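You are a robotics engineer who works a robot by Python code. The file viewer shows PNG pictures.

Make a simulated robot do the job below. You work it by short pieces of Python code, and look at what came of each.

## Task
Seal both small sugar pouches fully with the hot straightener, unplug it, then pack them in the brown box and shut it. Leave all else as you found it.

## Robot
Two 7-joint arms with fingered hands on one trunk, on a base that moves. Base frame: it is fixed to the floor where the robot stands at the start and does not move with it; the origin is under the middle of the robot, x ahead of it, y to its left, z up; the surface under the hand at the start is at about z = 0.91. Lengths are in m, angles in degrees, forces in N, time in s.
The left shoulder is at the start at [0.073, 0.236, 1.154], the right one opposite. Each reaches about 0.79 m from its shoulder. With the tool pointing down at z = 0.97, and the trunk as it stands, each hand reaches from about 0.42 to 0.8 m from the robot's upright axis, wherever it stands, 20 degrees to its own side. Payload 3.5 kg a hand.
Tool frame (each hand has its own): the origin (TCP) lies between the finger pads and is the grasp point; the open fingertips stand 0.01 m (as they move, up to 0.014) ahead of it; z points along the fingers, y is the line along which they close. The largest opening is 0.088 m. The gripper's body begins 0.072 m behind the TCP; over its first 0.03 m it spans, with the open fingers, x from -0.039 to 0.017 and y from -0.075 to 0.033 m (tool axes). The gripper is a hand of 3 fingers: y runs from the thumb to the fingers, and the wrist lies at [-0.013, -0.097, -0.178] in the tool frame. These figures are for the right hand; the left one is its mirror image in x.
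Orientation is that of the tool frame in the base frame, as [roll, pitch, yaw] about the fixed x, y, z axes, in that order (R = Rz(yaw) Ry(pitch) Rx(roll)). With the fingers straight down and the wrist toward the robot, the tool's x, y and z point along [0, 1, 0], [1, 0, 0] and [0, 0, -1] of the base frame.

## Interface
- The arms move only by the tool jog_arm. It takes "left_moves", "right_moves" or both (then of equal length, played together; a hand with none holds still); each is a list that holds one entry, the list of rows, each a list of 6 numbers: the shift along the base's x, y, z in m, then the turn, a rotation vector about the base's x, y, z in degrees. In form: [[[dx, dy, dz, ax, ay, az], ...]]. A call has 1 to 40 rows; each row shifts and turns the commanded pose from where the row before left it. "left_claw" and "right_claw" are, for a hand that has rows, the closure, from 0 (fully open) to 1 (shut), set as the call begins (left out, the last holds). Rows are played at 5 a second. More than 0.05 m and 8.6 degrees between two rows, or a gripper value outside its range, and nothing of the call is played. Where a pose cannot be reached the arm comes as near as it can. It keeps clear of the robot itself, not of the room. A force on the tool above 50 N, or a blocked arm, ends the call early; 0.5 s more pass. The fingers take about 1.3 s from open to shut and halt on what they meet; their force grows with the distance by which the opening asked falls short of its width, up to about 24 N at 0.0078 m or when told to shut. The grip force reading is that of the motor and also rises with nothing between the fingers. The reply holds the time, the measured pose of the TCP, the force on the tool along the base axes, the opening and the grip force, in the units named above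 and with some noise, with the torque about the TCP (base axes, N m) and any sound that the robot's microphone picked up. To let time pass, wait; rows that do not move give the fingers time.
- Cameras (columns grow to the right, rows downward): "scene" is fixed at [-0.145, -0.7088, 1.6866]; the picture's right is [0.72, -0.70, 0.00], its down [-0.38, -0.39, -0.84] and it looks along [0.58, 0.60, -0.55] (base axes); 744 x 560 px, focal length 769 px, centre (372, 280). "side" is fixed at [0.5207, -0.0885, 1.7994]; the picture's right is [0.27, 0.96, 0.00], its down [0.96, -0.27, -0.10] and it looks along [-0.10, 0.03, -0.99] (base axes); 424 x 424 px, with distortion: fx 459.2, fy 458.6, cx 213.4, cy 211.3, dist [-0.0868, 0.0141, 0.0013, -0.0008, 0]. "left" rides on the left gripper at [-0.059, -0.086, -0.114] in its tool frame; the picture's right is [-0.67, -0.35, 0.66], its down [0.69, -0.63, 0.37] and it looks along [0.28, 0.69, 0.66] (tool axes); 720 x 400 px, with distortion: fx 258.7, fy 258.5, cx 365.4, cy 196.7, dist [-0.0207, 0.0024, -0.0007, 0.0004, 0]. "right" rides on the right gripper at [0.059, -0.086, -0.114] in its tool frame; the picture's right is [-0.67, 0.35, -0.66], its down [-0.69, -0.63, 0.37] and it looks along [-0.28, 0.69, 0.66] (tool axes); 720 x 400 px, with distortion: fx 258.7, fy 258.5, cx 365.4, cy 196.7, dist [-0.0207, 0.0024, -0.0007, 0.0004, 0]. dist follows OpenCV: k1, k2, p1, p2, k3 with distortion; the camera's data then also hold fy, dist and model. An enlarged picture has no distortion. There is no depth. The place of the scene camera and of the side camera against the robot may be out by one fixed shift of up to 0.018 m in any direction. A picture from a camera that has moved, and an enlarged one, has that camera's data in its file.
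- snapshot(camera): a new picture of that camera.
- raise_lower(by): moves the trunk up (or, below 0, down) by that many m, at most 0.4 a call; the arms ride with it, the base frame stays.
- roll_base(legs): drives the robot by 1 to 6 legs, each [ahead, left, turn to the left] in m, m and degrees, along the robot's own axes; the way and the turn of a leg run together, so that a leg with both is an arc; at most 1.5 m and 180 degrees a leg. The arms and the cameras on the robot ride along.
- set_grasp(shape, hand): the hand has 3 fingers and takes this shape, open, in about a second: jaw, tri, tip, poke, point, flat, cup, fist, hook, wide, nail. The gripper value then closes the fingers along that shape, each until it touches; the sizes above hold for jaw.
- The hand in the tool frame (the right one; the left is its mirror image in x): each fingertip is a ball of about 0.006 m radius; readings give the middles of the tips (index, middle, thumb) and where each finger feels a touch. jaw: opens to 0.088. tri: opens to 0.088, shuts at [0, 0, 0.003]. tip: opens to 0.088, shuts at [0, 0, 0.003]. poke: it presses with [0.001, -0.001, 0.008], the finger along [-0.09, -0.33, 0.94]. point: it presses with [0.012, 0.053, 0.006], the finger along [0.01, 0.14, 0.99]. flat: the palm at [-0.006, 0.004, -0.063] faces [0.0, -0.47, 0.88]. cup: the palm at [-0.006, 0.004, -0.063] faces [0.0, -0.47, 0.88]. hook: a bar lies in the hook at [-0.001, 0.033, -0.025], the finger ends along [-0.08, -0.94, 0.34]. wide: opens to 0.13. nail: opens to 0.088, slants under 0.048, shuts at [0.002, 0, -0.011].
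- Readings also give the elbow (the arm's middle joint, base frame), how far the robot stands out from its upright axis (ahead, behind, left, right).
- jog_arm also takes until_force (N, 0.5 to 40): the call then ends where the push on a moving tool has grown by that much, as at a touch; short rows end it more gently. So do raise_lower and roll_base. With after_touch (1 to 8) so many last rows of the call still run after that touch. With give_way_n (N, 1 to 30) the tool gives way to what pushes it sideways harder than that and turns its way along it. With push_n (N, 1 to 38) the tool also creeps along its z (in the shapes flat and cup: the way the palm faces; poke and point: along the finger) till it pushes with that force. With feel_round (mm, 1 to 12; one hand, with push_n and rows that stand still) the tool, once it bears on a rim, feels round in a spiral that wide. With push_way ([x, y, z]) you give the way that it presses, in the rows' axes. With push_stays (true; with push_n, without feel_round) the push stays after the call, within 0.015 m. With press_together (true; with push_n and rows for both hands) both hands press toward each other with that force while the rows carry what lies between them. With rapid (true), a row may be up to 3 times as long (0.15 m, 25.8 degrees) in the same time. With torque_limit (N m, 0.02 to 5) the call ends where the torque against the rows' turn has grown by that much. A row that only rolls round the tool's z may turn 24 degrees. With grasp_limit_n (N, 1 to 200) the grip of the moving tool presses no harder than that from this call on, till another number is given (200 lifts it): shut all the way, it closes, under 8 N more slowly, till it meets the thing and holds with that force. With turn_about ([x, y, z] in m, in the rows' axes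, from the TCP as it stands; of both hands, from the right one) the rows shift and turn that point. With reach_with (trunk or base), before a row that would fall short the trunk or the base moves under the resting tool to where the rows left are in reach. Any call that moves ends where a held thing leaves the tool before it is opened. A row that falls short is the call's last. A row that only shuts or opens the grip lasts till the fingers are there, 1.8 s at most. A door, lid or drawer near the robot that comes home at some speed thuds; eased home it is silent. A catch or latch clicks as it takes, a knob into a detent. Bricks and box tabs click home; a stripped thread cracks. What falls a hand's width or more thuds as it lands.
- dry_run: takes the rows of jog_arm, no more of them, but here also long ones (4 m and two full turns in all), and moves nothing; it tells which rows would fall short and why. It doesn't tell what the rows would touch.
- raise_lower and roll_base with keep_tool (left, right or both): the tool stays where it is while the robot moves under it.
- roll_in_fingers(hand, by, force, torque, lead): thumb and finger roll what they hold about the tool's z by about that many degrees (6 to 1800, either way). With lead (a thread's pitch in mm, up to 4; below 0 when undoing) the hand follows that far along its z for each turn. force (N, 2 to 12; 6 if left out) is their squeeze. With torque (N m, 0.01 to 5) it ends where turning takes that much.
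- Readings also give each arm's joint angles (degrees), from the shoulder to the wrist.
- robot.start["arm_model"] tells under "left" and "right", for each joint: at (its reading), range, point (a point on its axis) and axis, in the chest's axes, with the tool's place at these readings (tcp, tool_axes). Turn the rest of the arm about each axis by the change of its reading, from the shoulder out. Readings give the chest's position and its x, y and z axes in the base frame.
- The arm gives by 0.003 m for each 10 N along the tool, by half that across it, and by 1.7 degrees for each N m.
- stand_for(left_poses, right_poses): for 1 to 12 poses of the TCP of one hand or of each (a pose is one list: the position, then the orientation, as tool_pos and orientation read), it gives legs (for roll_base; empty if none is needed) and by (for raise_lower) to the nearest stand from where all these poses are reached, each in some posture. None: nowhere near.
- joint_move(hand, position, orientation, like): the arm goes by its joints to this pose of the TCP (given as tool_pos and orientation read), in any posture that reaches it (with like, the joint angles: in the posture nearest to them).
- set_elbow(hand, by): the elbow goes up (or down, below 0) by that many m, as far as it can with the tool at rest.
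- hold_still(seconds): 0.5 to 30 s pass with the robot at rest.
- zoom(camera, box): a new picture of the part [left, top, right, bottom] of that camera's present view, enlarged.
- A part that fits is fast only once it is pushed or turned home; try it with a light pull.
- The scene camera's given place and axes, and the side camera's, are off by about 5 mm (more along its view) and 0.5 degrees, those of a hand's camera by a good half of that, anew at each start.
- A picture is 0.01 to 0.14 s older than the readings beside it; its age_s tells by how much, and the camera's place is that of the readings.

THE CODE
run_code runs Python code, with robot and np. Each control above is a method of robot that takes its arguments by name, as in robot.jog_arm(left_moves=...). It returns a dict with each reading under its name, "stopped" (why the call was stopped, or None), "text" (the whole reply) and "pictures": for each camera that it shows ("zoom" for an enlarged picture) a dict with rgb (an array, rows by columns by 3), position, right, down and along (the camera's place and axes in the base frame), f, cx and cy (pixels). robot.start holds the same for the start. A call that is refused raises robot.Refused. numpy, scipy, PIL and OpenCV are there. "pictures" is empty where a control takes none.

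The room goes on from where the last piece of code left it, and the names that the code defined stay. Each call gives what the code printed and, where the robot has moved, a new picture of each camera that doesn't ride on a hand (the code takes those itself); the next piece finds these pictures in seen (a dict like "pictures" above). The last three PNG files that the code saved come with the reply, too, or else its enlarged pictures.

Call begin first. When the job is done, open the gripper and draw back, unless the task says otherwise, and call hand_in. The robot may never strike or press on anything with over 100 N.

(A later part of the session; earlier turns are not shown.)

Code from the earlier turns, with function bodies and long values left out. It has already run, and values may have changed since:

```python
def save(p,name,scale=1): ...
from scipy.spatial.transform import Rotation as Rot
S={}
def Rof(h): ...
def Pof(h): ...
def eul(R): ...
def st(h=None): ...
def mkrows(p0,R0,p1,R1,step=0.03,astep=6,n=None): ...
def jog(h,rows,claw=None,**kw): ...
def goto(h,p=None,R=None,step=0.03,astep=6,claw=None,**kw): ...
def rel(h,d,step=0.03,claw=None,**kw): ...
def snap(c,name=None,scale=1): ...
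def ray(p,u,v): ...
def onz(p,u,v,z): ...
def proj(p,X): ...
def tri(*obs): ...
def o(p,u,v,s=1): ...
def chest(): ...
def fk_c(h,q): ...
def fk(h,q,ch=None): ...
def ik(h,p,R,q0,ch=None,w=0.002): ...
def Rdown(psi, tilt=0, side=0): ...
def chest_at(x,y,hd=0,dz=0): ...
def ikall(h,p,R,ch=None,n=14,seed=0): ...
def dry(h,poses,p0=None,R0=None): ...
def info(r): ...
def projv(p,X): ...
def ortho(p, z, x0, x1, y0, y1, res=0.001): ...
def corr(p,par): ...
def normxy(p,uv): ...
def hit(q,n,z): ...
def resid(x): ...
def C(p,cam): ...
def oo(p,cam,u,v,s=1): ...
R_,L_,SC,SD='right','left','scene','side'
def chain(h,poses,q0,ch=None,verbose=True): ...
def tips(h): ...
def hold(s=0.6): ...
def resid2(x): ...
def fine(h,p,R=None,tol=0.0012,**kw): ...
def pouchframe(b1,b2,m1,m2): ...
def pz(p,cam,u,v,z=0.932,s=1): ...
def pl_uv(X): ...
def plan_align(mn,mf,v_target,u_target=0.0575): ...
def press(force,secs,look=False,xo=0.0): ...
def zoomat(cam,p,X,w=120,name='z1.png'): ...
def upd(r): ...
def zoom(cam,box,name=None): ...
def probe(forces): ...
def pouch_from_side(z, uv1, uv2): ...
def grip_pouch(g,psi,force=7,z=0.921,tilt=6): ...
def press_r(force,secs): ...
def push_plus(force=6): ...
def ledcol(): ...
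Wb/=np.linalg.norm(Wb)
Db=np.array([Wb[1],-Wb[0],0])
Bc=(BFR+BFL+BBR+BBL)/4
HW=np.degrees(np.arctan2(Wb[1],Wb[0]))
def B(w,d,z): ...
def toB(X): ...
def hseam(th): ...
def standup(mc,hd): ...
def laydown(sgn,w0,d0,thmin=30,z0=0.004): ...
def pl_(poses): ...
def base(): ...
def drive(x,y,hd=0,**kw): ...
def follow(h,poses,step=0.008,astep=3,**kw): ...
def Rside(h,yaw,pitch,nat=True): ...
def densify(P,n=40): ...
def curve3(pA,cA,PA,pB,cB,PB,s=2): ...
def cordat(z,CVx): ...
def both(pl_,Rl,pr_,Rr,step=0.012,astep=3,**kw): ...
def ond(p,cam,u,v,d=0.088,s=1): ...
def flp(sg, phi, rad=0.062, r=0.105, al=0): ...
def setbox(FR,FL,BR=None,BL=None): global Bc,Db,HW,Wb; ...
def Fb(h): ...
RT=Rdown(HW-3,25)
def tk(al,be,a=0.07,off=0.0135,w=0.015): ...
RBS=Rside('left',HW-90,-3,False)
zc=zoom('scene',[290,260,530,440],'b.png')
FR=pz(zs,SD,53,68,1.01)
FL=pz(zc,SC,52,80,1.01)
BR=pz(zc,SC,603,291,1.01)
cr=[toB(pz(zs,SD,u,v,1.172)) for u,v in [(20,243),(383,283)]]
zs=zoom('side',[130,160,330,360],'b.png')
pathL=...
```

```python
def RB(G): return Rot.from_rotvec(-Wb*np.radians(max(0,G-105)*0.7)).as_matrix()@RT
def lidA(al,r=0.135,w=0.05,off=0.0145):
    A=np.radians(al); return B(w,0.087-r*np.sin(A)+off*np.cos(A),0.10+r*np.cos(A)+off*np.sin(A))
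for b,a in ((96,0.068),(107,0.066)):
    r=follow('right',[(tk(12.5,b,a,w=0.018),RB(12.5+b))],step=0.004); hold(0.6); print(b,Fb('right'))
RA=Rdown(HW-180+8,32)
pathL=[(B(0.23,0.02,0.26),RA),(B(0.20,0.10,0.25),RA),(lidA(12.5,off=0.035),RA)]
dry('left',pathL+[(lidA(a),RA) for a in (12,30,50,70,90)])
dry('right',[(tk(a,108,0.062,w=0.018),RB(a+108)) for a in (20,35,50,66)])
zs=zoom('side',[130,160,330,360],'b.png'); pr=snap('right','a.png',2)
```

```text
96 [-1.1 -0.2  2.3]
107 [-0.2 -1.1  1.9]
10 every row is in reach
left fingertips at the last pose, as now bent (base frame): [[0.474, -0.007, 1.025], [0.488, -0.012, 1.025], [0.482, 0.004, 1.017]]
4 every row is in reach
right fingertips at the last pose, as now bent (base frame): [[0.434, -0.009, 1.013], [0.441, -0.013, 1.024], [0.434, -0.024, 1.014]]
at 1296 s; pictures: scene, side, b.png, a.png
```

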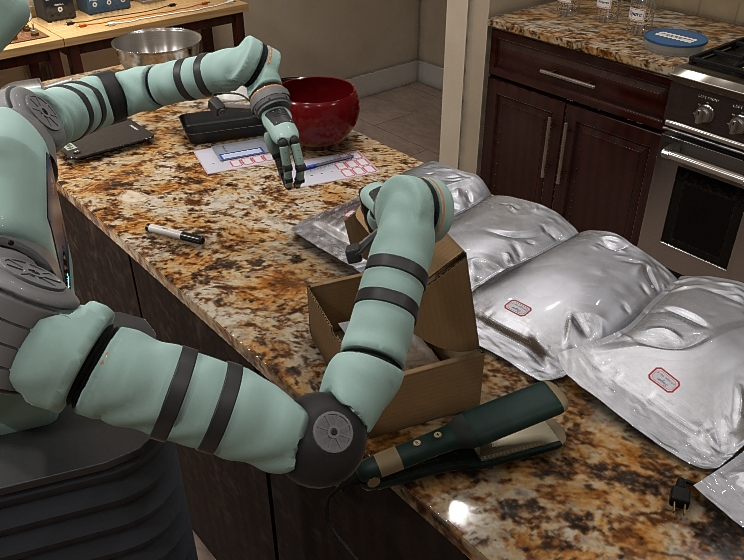

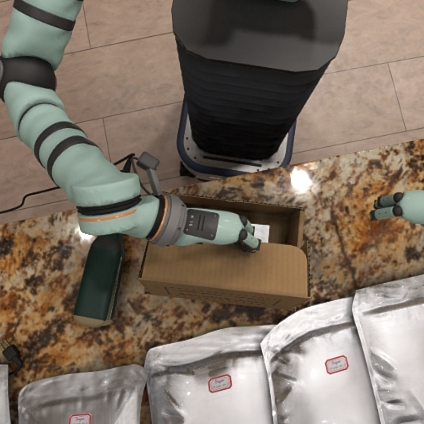

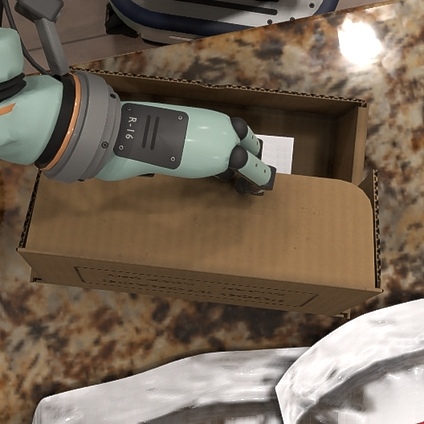

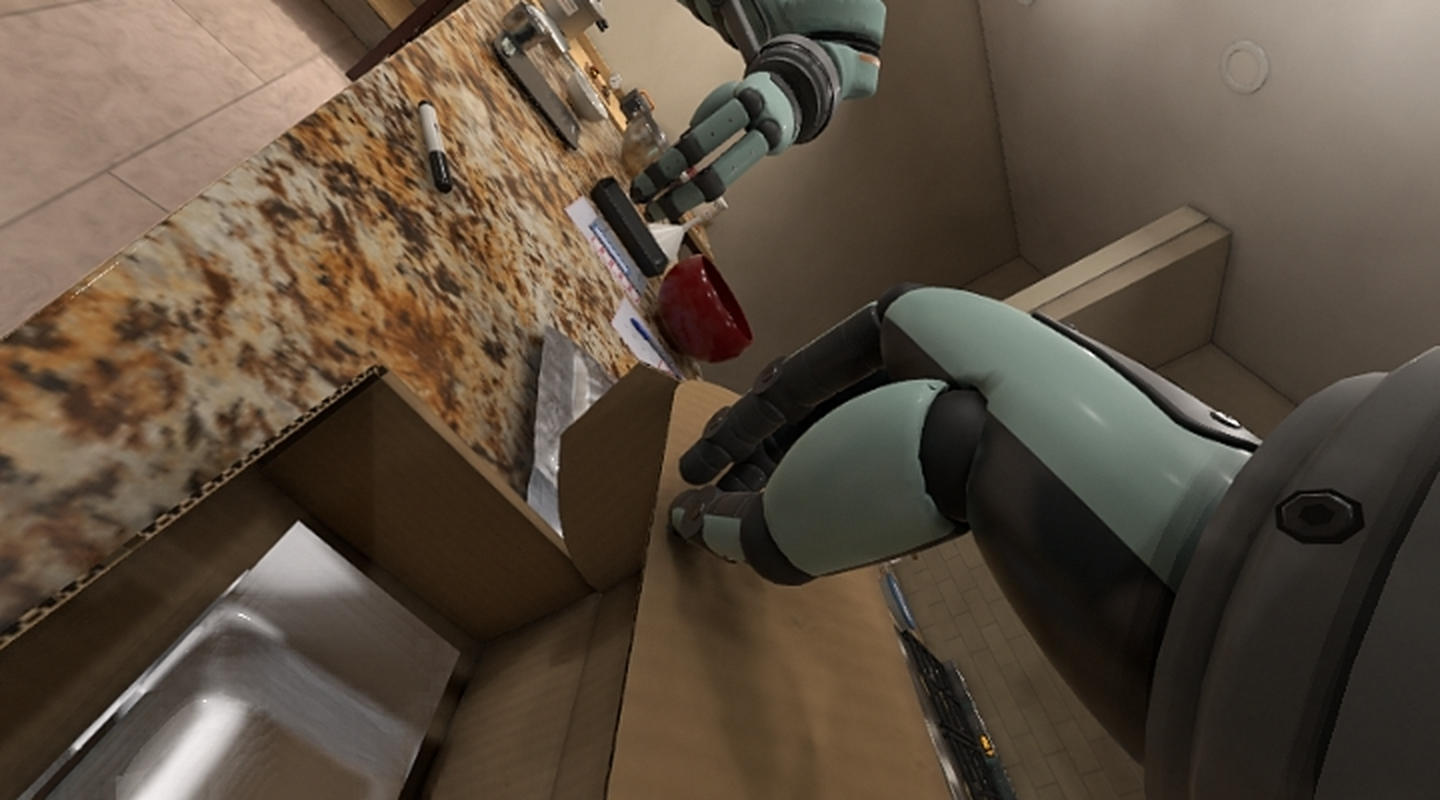

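```python
r=follow('left',pathL,step=0.02); 
r=goto('left',lidA(13),RA,step=0.004); hold(0.6); print(Fb('left'),Fb('right'))
zs=zoom('side',[130,160,330,360],'b.png'); pr=snap('right','a.png',2); pl=snap('left','c.png',2)
print(toB(Pof('left')),toB(Pof('right')))
```

```text
[0.3 0.5 0.9] [-1.1 -2.6  1.8]
[0.0506 0.0718 0.2342] [ 0.0198 -0.0133  0.2407]
at 1303 s; pictures: scene, side, b.png, a.png, c.png
```

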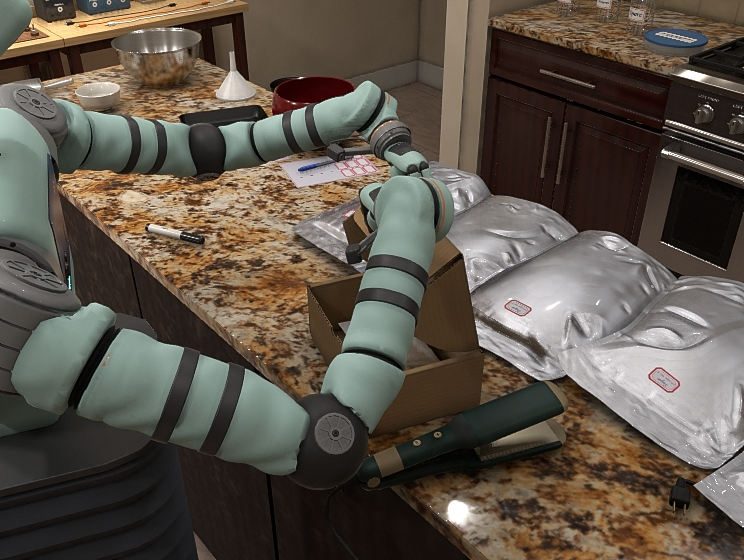

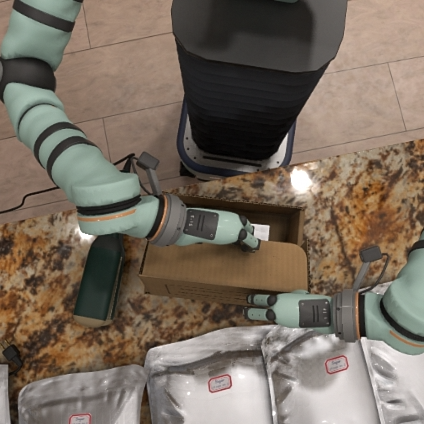

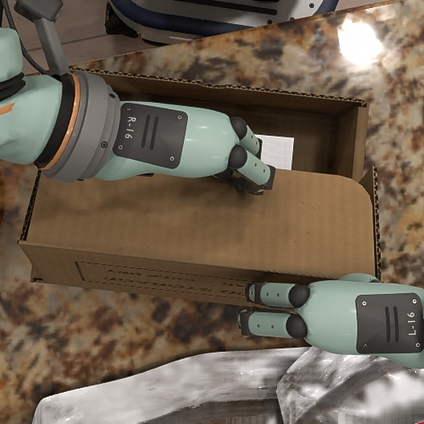

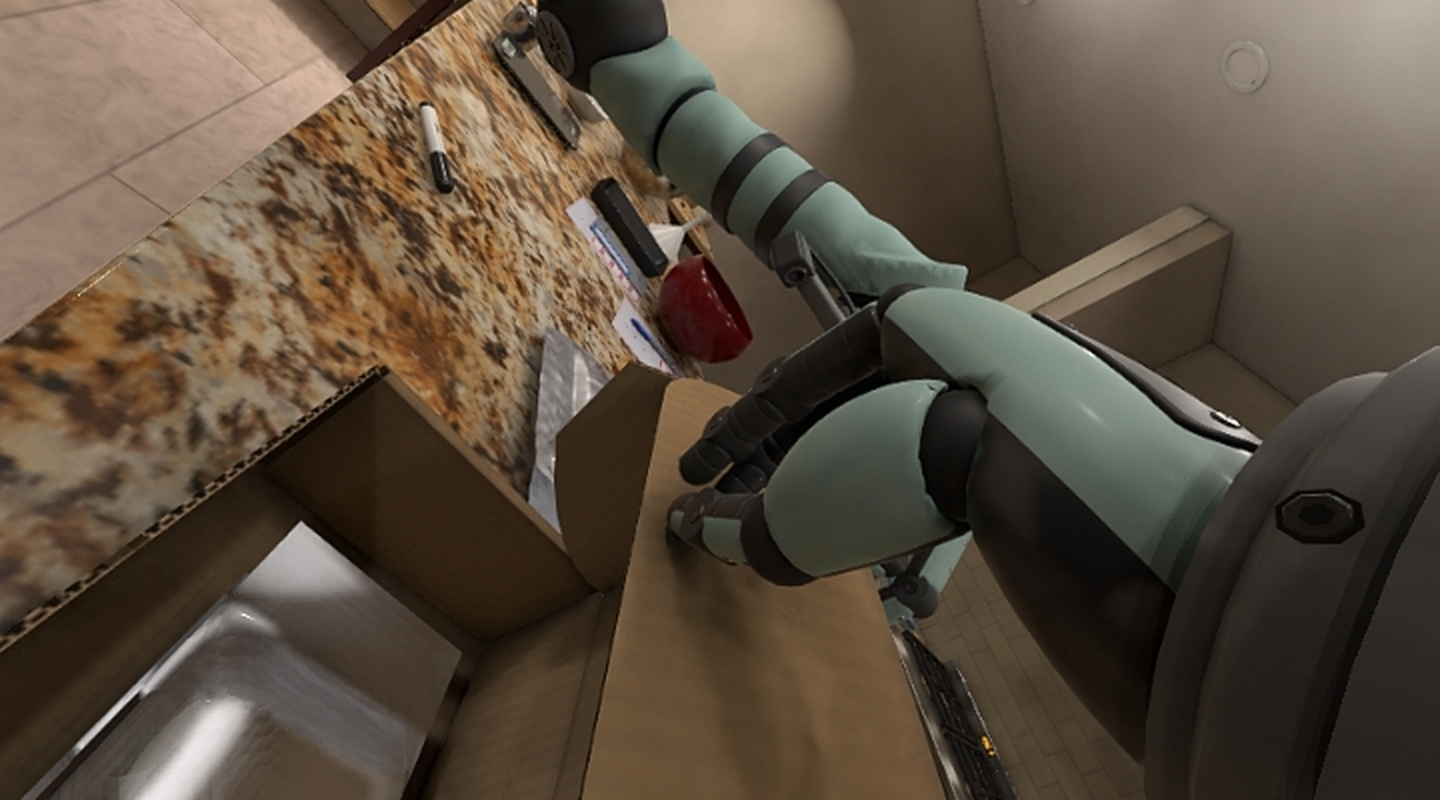

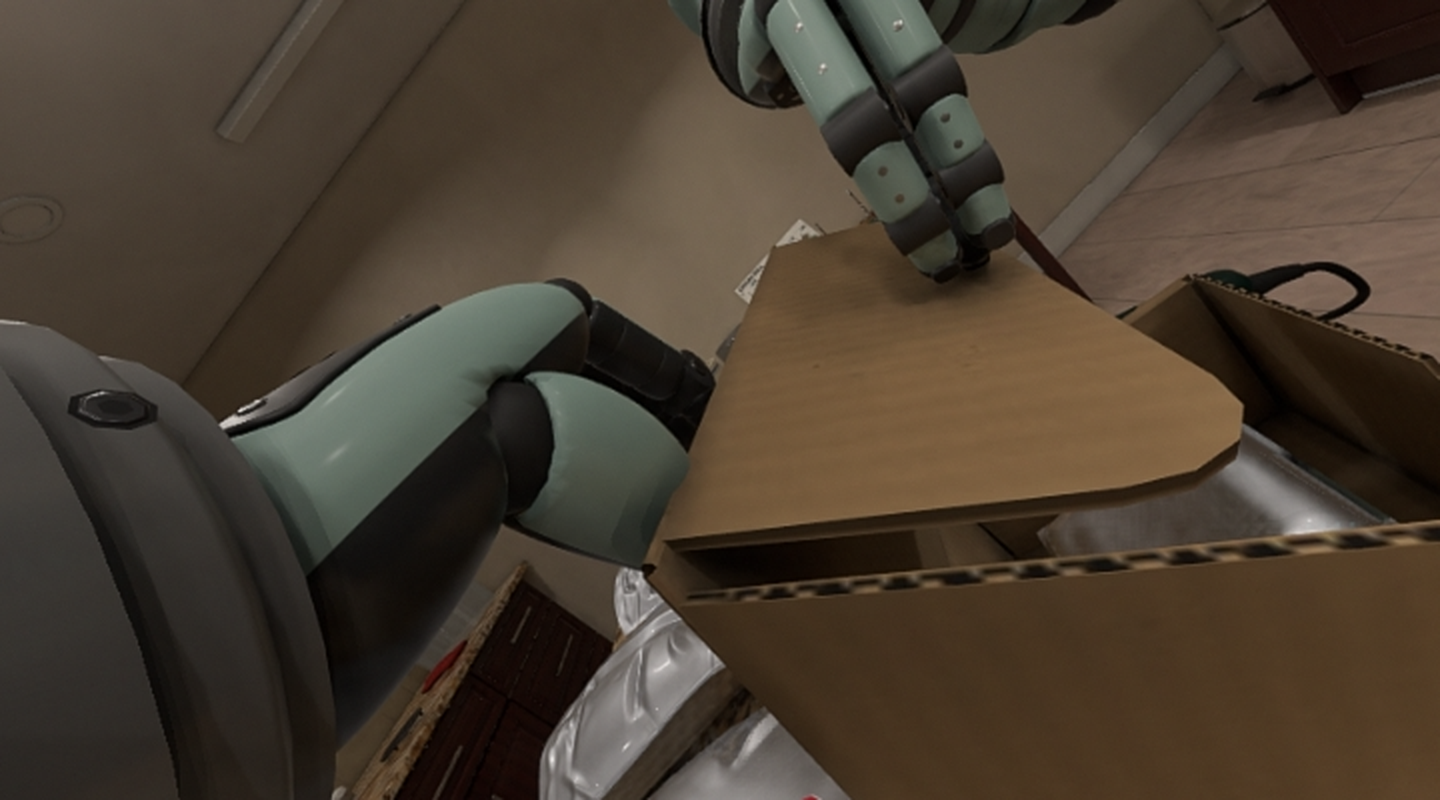

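```python
for nm,obs in dict(tip=[oo(pl,L_,1242,404,2),oo(pr,R_,672,381,2),oo(zs,SD,347,176)],creaseR=[oo(pl,L_,774,247,2),oo(zs,SD,19,246)],FR=[oo(pl,L_,1188,275,2),oo(zs,SD,53,68)],FL=[oo(pr,R_,383,366,2),oo(zs,SD,368,101)]).items():
    X,e=tri(*obs); print(nm,np.round(toB(X),4),e)
def onw(p,cam,u,v,w,s=1):
    o,dr=ray(C(p,cam),(u+.5)/s,(v+.5)/s); t=(w-(o-Bc)@Wb)/(dr@Wb); return toB(o+t*dr)
print(np.round(onw(pl,L_,665,541,0.118,2),4),np.round(onw(pl,L_,1100,487,0.118,2),4))
print([np.round(toB(pz(zs,SD,u,v,1.01)),4) for u,v in [(53,68),(368,101),(358,107),(30,279)]])
```

```text
tip [ 0.0991 -0.017   0.222 ] [0.0021, 0.0021, 0.0016]
creaseR [-0.1158  0.0502  0.2643] [0.0018, 0.0018]
FR [-0.1315 -0.0886  0.0947] [0.0015, 0.0015]
FL [ 0.1309 -0.086   0.0981] [0.0016, 0.0016]
[0.118  0.0461 0.2652] [0.118  0.0015 0.237 ]
[array([-0.1311, -0.0865,  0.1   ]), array([ 0.1308, -0.0874,  0.1   ]), array([ 0.123 , -0.0815,  0.1   ]), array([-0.1287,  0.0868,  0.1   ])]
at 1303 s; pictures: none, as the robot has not moved
```

```python
LL=0.169
def swing(a0,a1,be=109.5,a=0.063,n=None,zmin=0.118,rA=0.135):
    n=n or int(np.ceil(abs(a1-a0)/1.5)); rl=[];rr=[]
    pl0,Rl0,pr0,Rr0=Pof('left'),Rof('left'),Pof('right'),Rof('right')
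    for al in np.linspace(a0,a1,n+1)[1:]:
        p1=lidA(al,rA); R1=RA; p2=tk(al,be,a,off=0.0132,w=0.018); R2=RB(al+be)
        if p2[2]<0.91+zmin:
            aa=a
            while p2[2]<0.91+zmin: aa-=0.0005; p2=tk(al,be,aa,off=0.0132,w=0.018)
        rl.append(list(map(float,np.r_[p1-pl0,Rot.from_matrix(R1@Rl0.T).as_rotvec(degrees=True)])))
        rr.append(list(map(float,np.r_[p2-pr0,Rot.from_matrix(R2@Rr0.T).as_rotvec(degrees=True)])))
        pl0,Rl0,pr0,Rr0=p1,R1,p2,R2
    r=upd(robot.jog_arm(left_moves=[rl],right_moves=[rr]))
    if r['stopped']: print('STOPPED',r['stopped'])
    hold(0.6); print(a1,'L',Fb('left'),'R',Fb('right'),np.round(toB(Pof('left')),4),np.round(toB(Pof('right')),4))
swing(13,24); swing(24,35)
zs=zoom('side',[130,160,330,360],'b.png'); pr=snap('right','a.png',2); pl=snap('left','c.png',2)
```

```text
24 L [0.3 1.5 0.1] R [ 0.5 -1.3  1.6] [0.049  0.0455 0.2284] [ 0.0172 -0.0346  0.2203]
35 L [0.4 1.8 1.3] R [ 0.4 -1.6  1. ] [0.0525 0.0212 0.2199] [ 0.0171 -0.059   0.1964]
at 1308 s; pictures: scene, side, b.png, a.png, c.png
```

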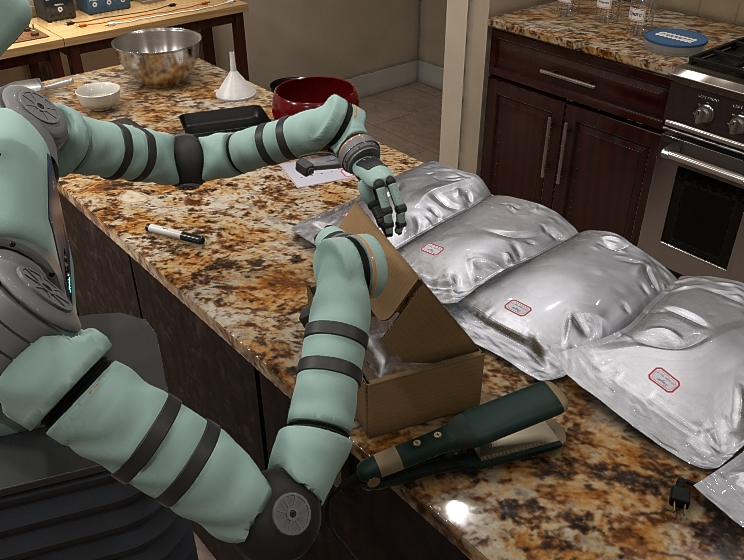

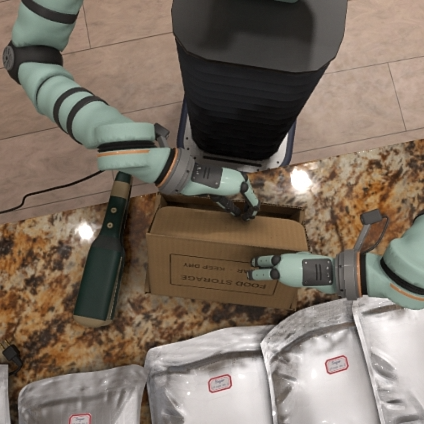

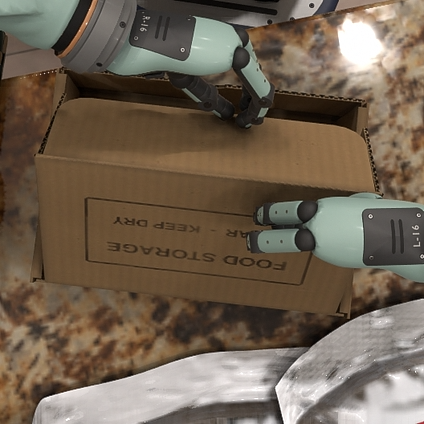

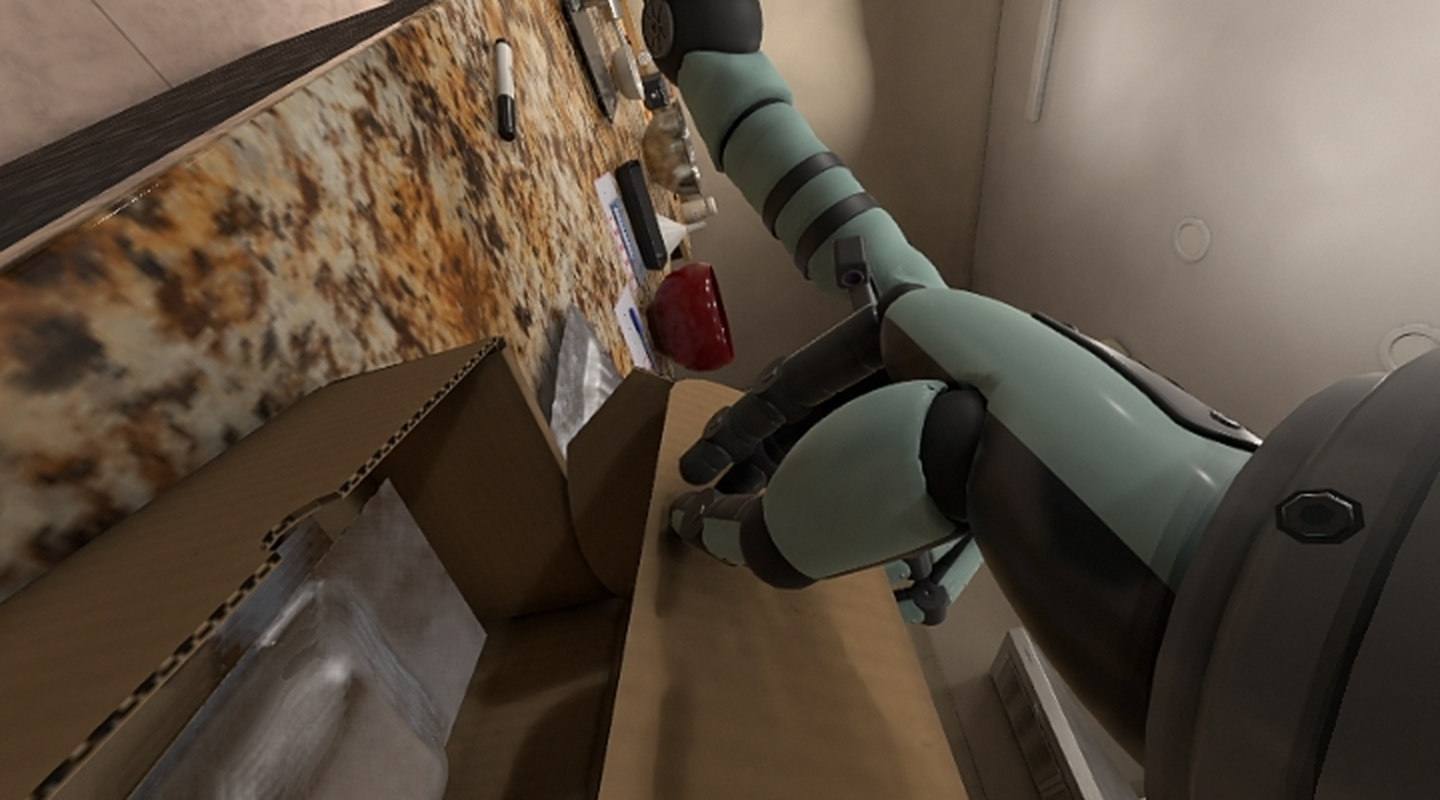

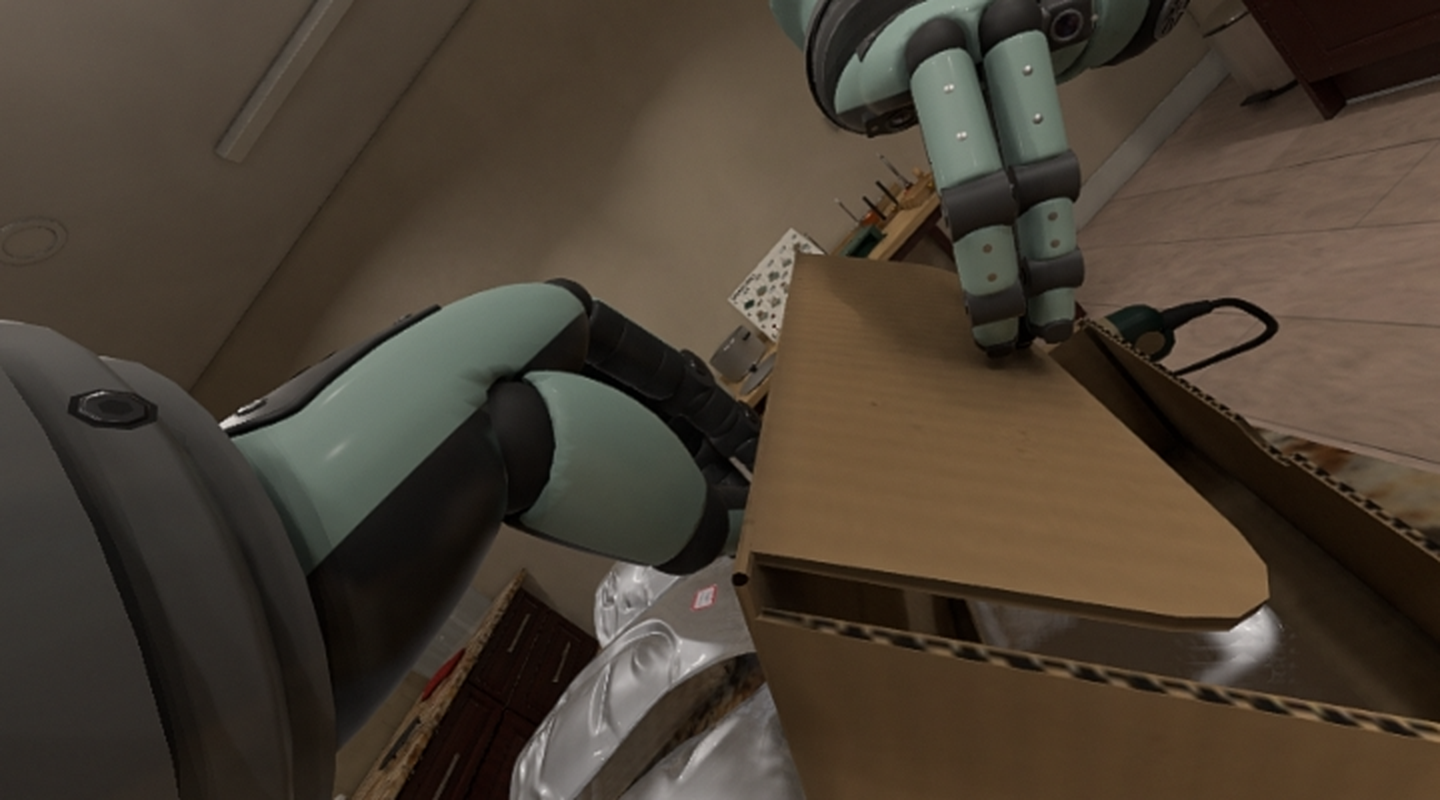

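```python
print(S['right_elbow'])
swing(35,46); print(S['right_elbow']); swing(46,57); st()
zs=zoom('side',[130,160,330,360],'b.png'); pr=snap('right','a.png',2); pl=snap('left','c.png',2)
```

```text
[0.1167, -0.2879, 1.0858]
46 L [0.6 1.2 3. ] R [ 0.6 -0.9 -0.2] [ 0.0494 -0.0016  0.2039] [ 0.0192 -0.0726  0.165 ]
[0.0882, -0.271, 1.0566]
57 L [1.4 1.9 1.4] R [ 0.9 -2.3  0. ] [ 0.0495 -0.0178  0.1846] [ 0.0179 -0.0828  0.133 ]
left pos [0.5085, -0.0133, 1.0946] ori [148.2, 0.1, -13.9] F [2.3, 0.6, 1.4] T [0.0, -0.02, -0.03] gap 0.0017 gf 0.1 j [41.6, 39.2, -28.7, 98.3, 116.6, -64.8, -25.7] elb [0.4335, 0.3965, 1.1138]
right pos [0.4364, -0.0185, 1.043] ori [150.4, 43.0, 151.4] F [-1.8, 1.7, 0.0] T [-0.02, 0.02, -0.02] gap 0.003 gf 0.0 j [23.4, 28.0, -33.4, 118.8, 74.6, -52.2, -51.8] elb [0.055, -0.2531, 1.0281]
t 1313.5 stopped None
at 1313 s; pictures: scene, side, b.png, a.png, c.png
```

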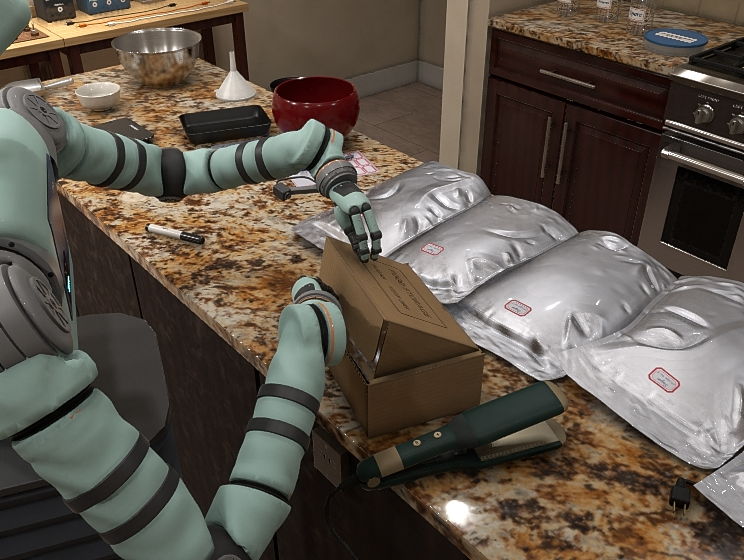

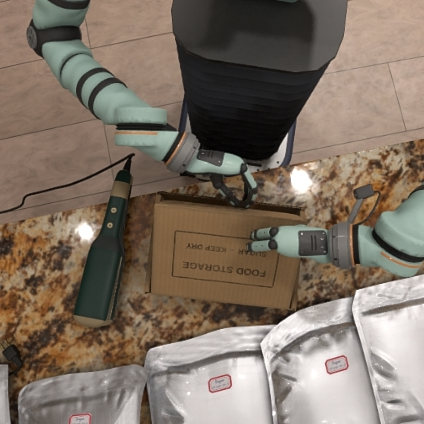

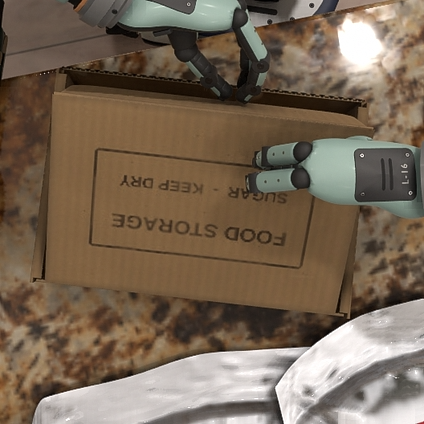

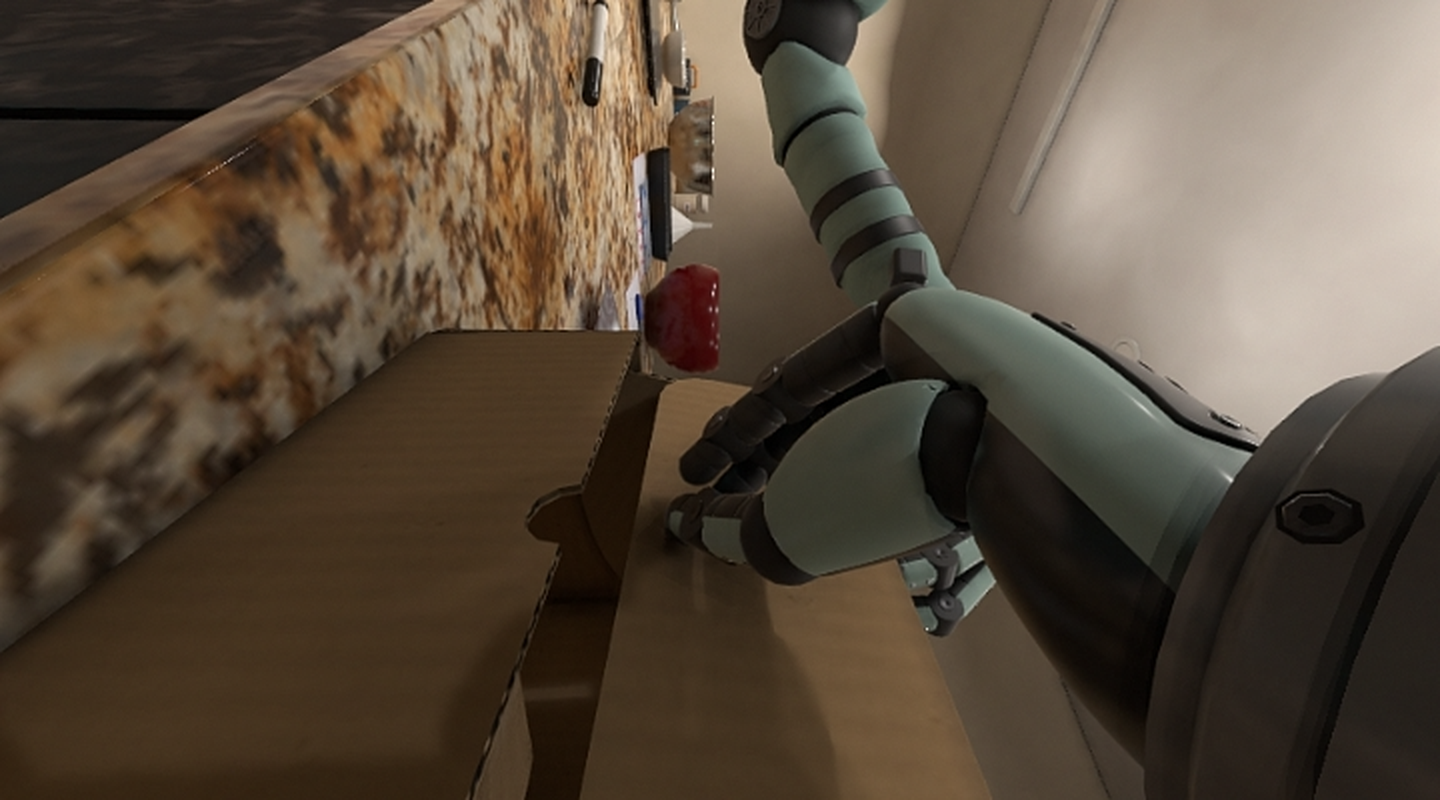

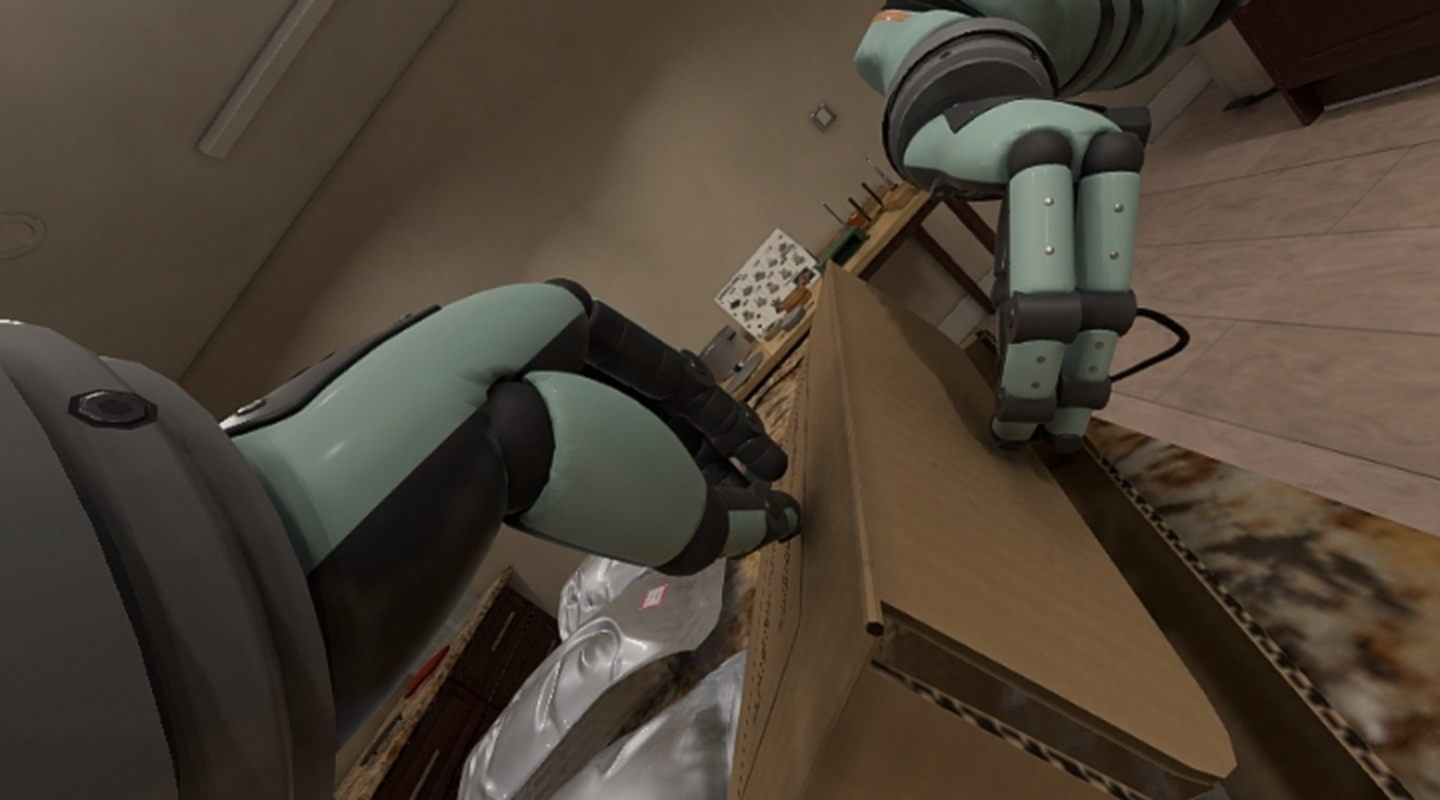

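```python
swing(57,63,zmin=0.123,n=6); swing(63,70,be=107,zmin=0.123,n=7); st()
zs=zoom('side',[130,160,330,360],'b.png'); pr=snap('right','a.png',2); pl=snap('left','c.png',2)
```

```text
63 L [0.3 2.9 1.3] R [-0.3 -3.3 -0.7] [ 0.0495 -0.0265  0.1756] [ 0.0188 -0.0831  0.1228]
70 L [-0.6  3.3  4. ] R [ 1.2 -5.2 -1.8] [ 0.0503 -0.0343  0.1597] [ 0.0164 -0.0875  0.1239]
left pos [0.4935, -0.0065, 1.0697] ori [147.8, 0.3, -13.5] F [2.8, -1.8, 4.0] T [0.04, -0.01, 0.04] gap 0.0044 gf 0.0 j [36.9, 38.8, -28.9, 100.9, 114.1, -62.5, -27.6] elb [0.4167, 0.4085, 1.0943]
right pos [0.4315, -0.0182, 1.0339] ori [148.9, 49.8, 150.7] F [-4.4, 3.1, -1.8] T [-0.04, 0.01, 0.04] gap 0.0023 gf 0.2 j [19.2, 27.5, -33.9, 119.5, 72.4, -47.3, -62.4] elb [0.0365, -0.2458, 1.0172]
t 1318.1 stopped None
at 1318 s; pictures: scene, side, b.png, a.png, c.png
```

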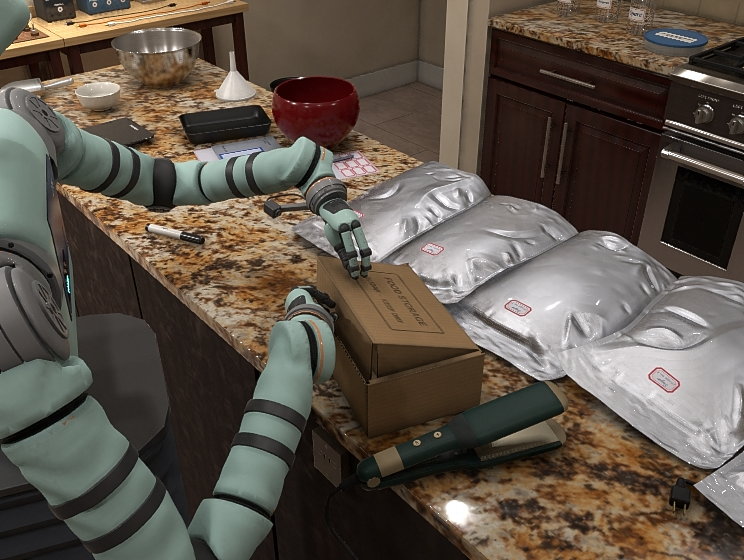

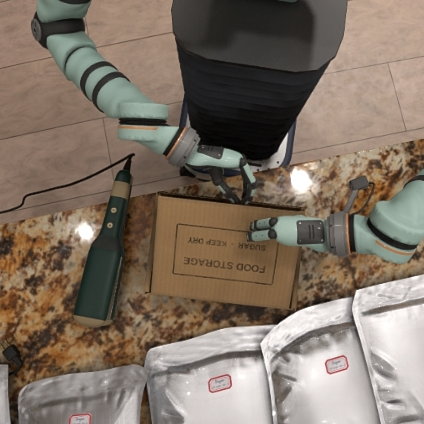

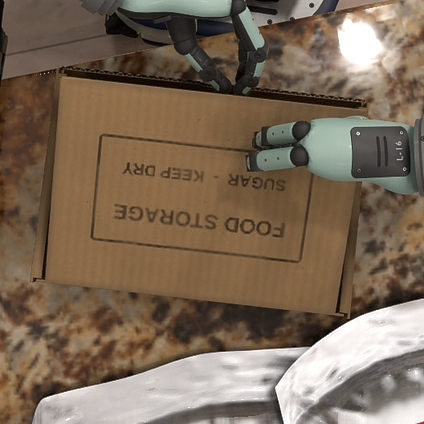

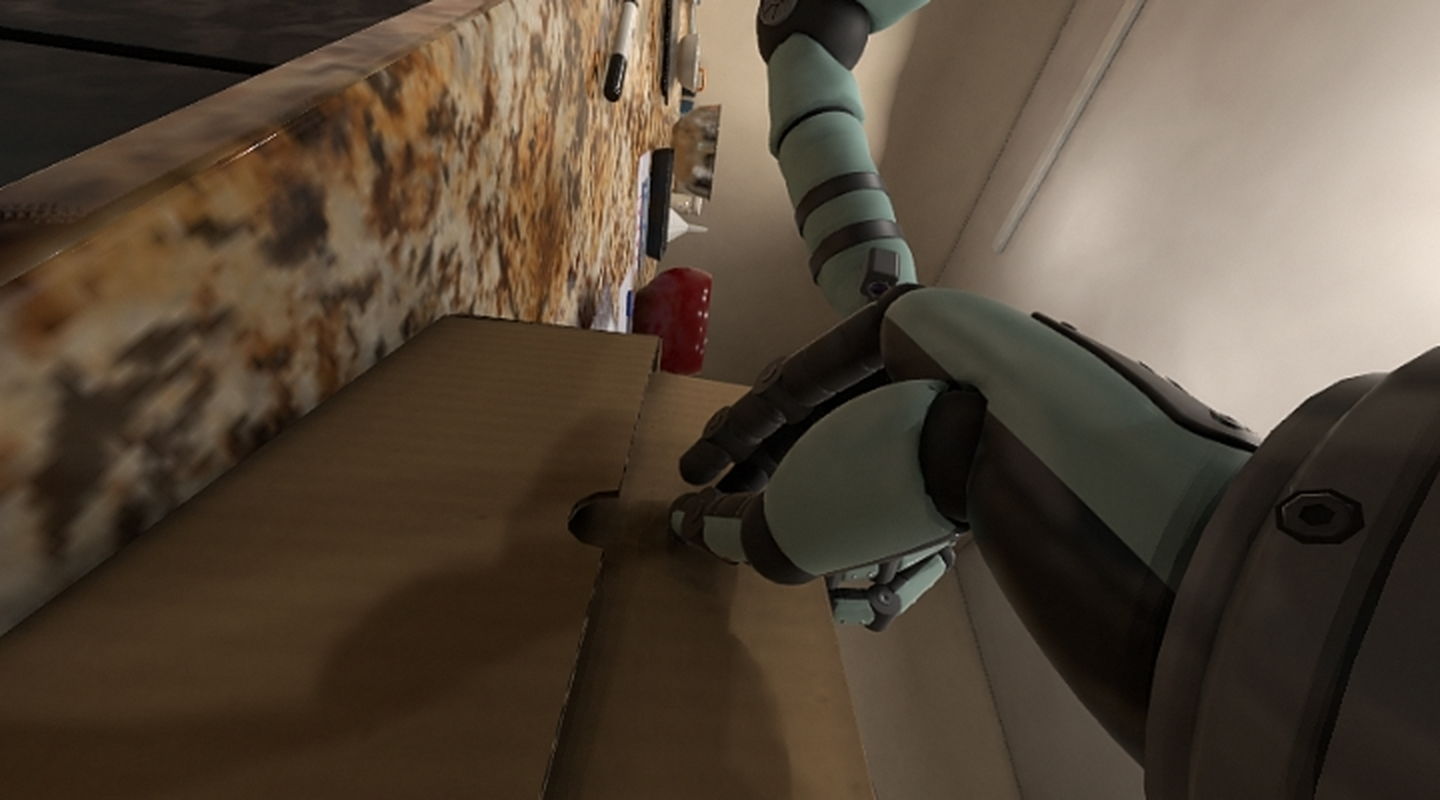

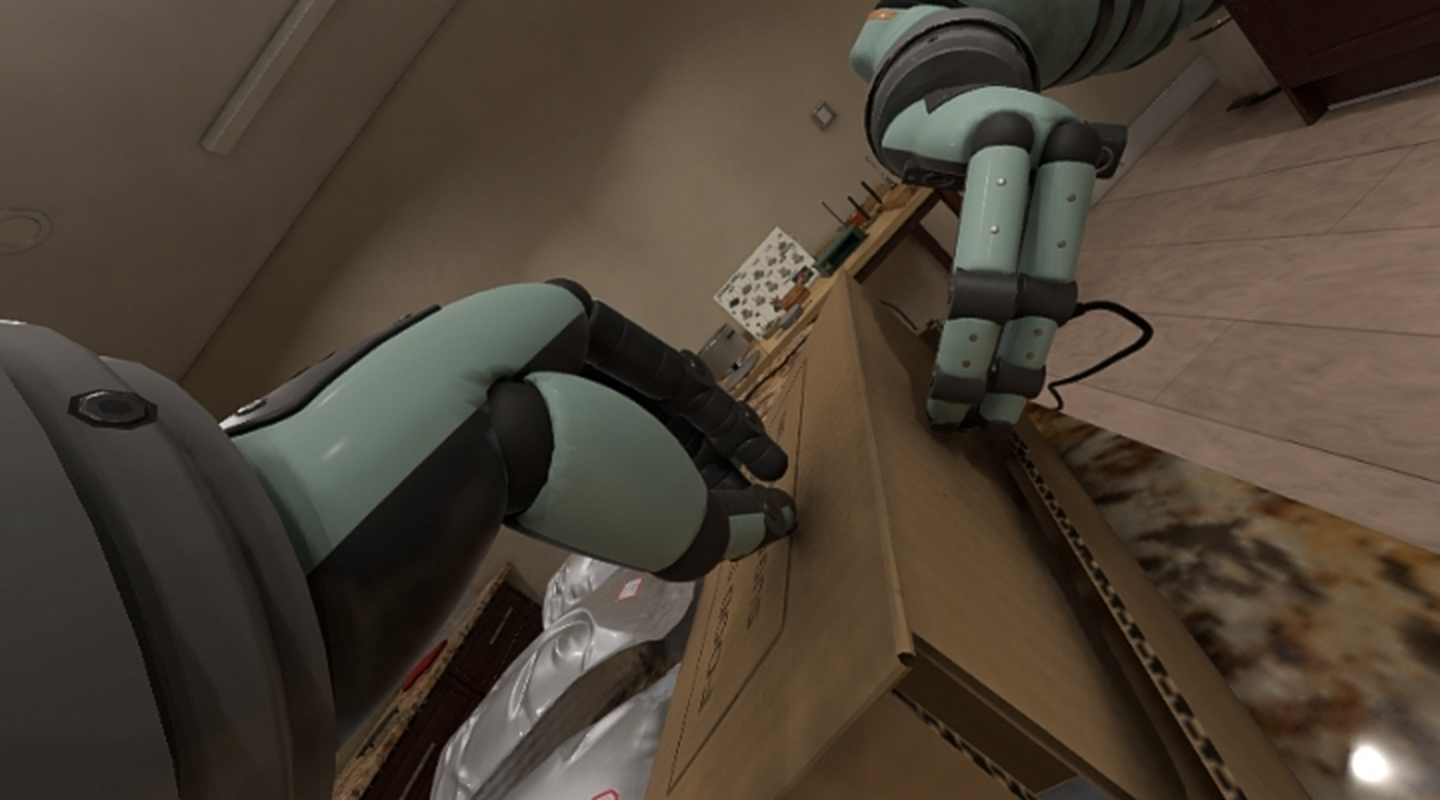

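```python
r=rel('right',-Db*0.02+np.array([0,0,0.004]),step=0.003); hold(0.6); print(Fb('left'),Fb('right'))
r=goto('right',B(-0.02,-0.13,0.16),RB(150),step=0.015)
r=jog('left',[[0]*6]*2,claw=1.0,grasp_limit_n=24)
for al in (76,82,87):
    r=follow('left',[(lidA(al),RA)],step=0.003); hold(0.5); print(al,Fb('left'),np.round(toB(Pof('left')),4))
zs=zoom('side',[130,160,330,360],'b.png'); pr=snap('right','a.png',2); zc=zoom('scene',[290,240,530,450],'c.png')
```

```text
[-0.2  0.4 -1. ] [0.  0.1 0.7]
76 [ 0.2 -0.3  1. ] [ 0.0506 -0.0403  0.1481]
82 [-0.2 -0.6  1.5] [ 0.0481 -0.046   0.1342]
87 [-0.2  0.1  0.5] [ 0.0511 -0.0479  0.1194]
at 1333 s; pictures: scene, side, b.png, a.png, c.png
```

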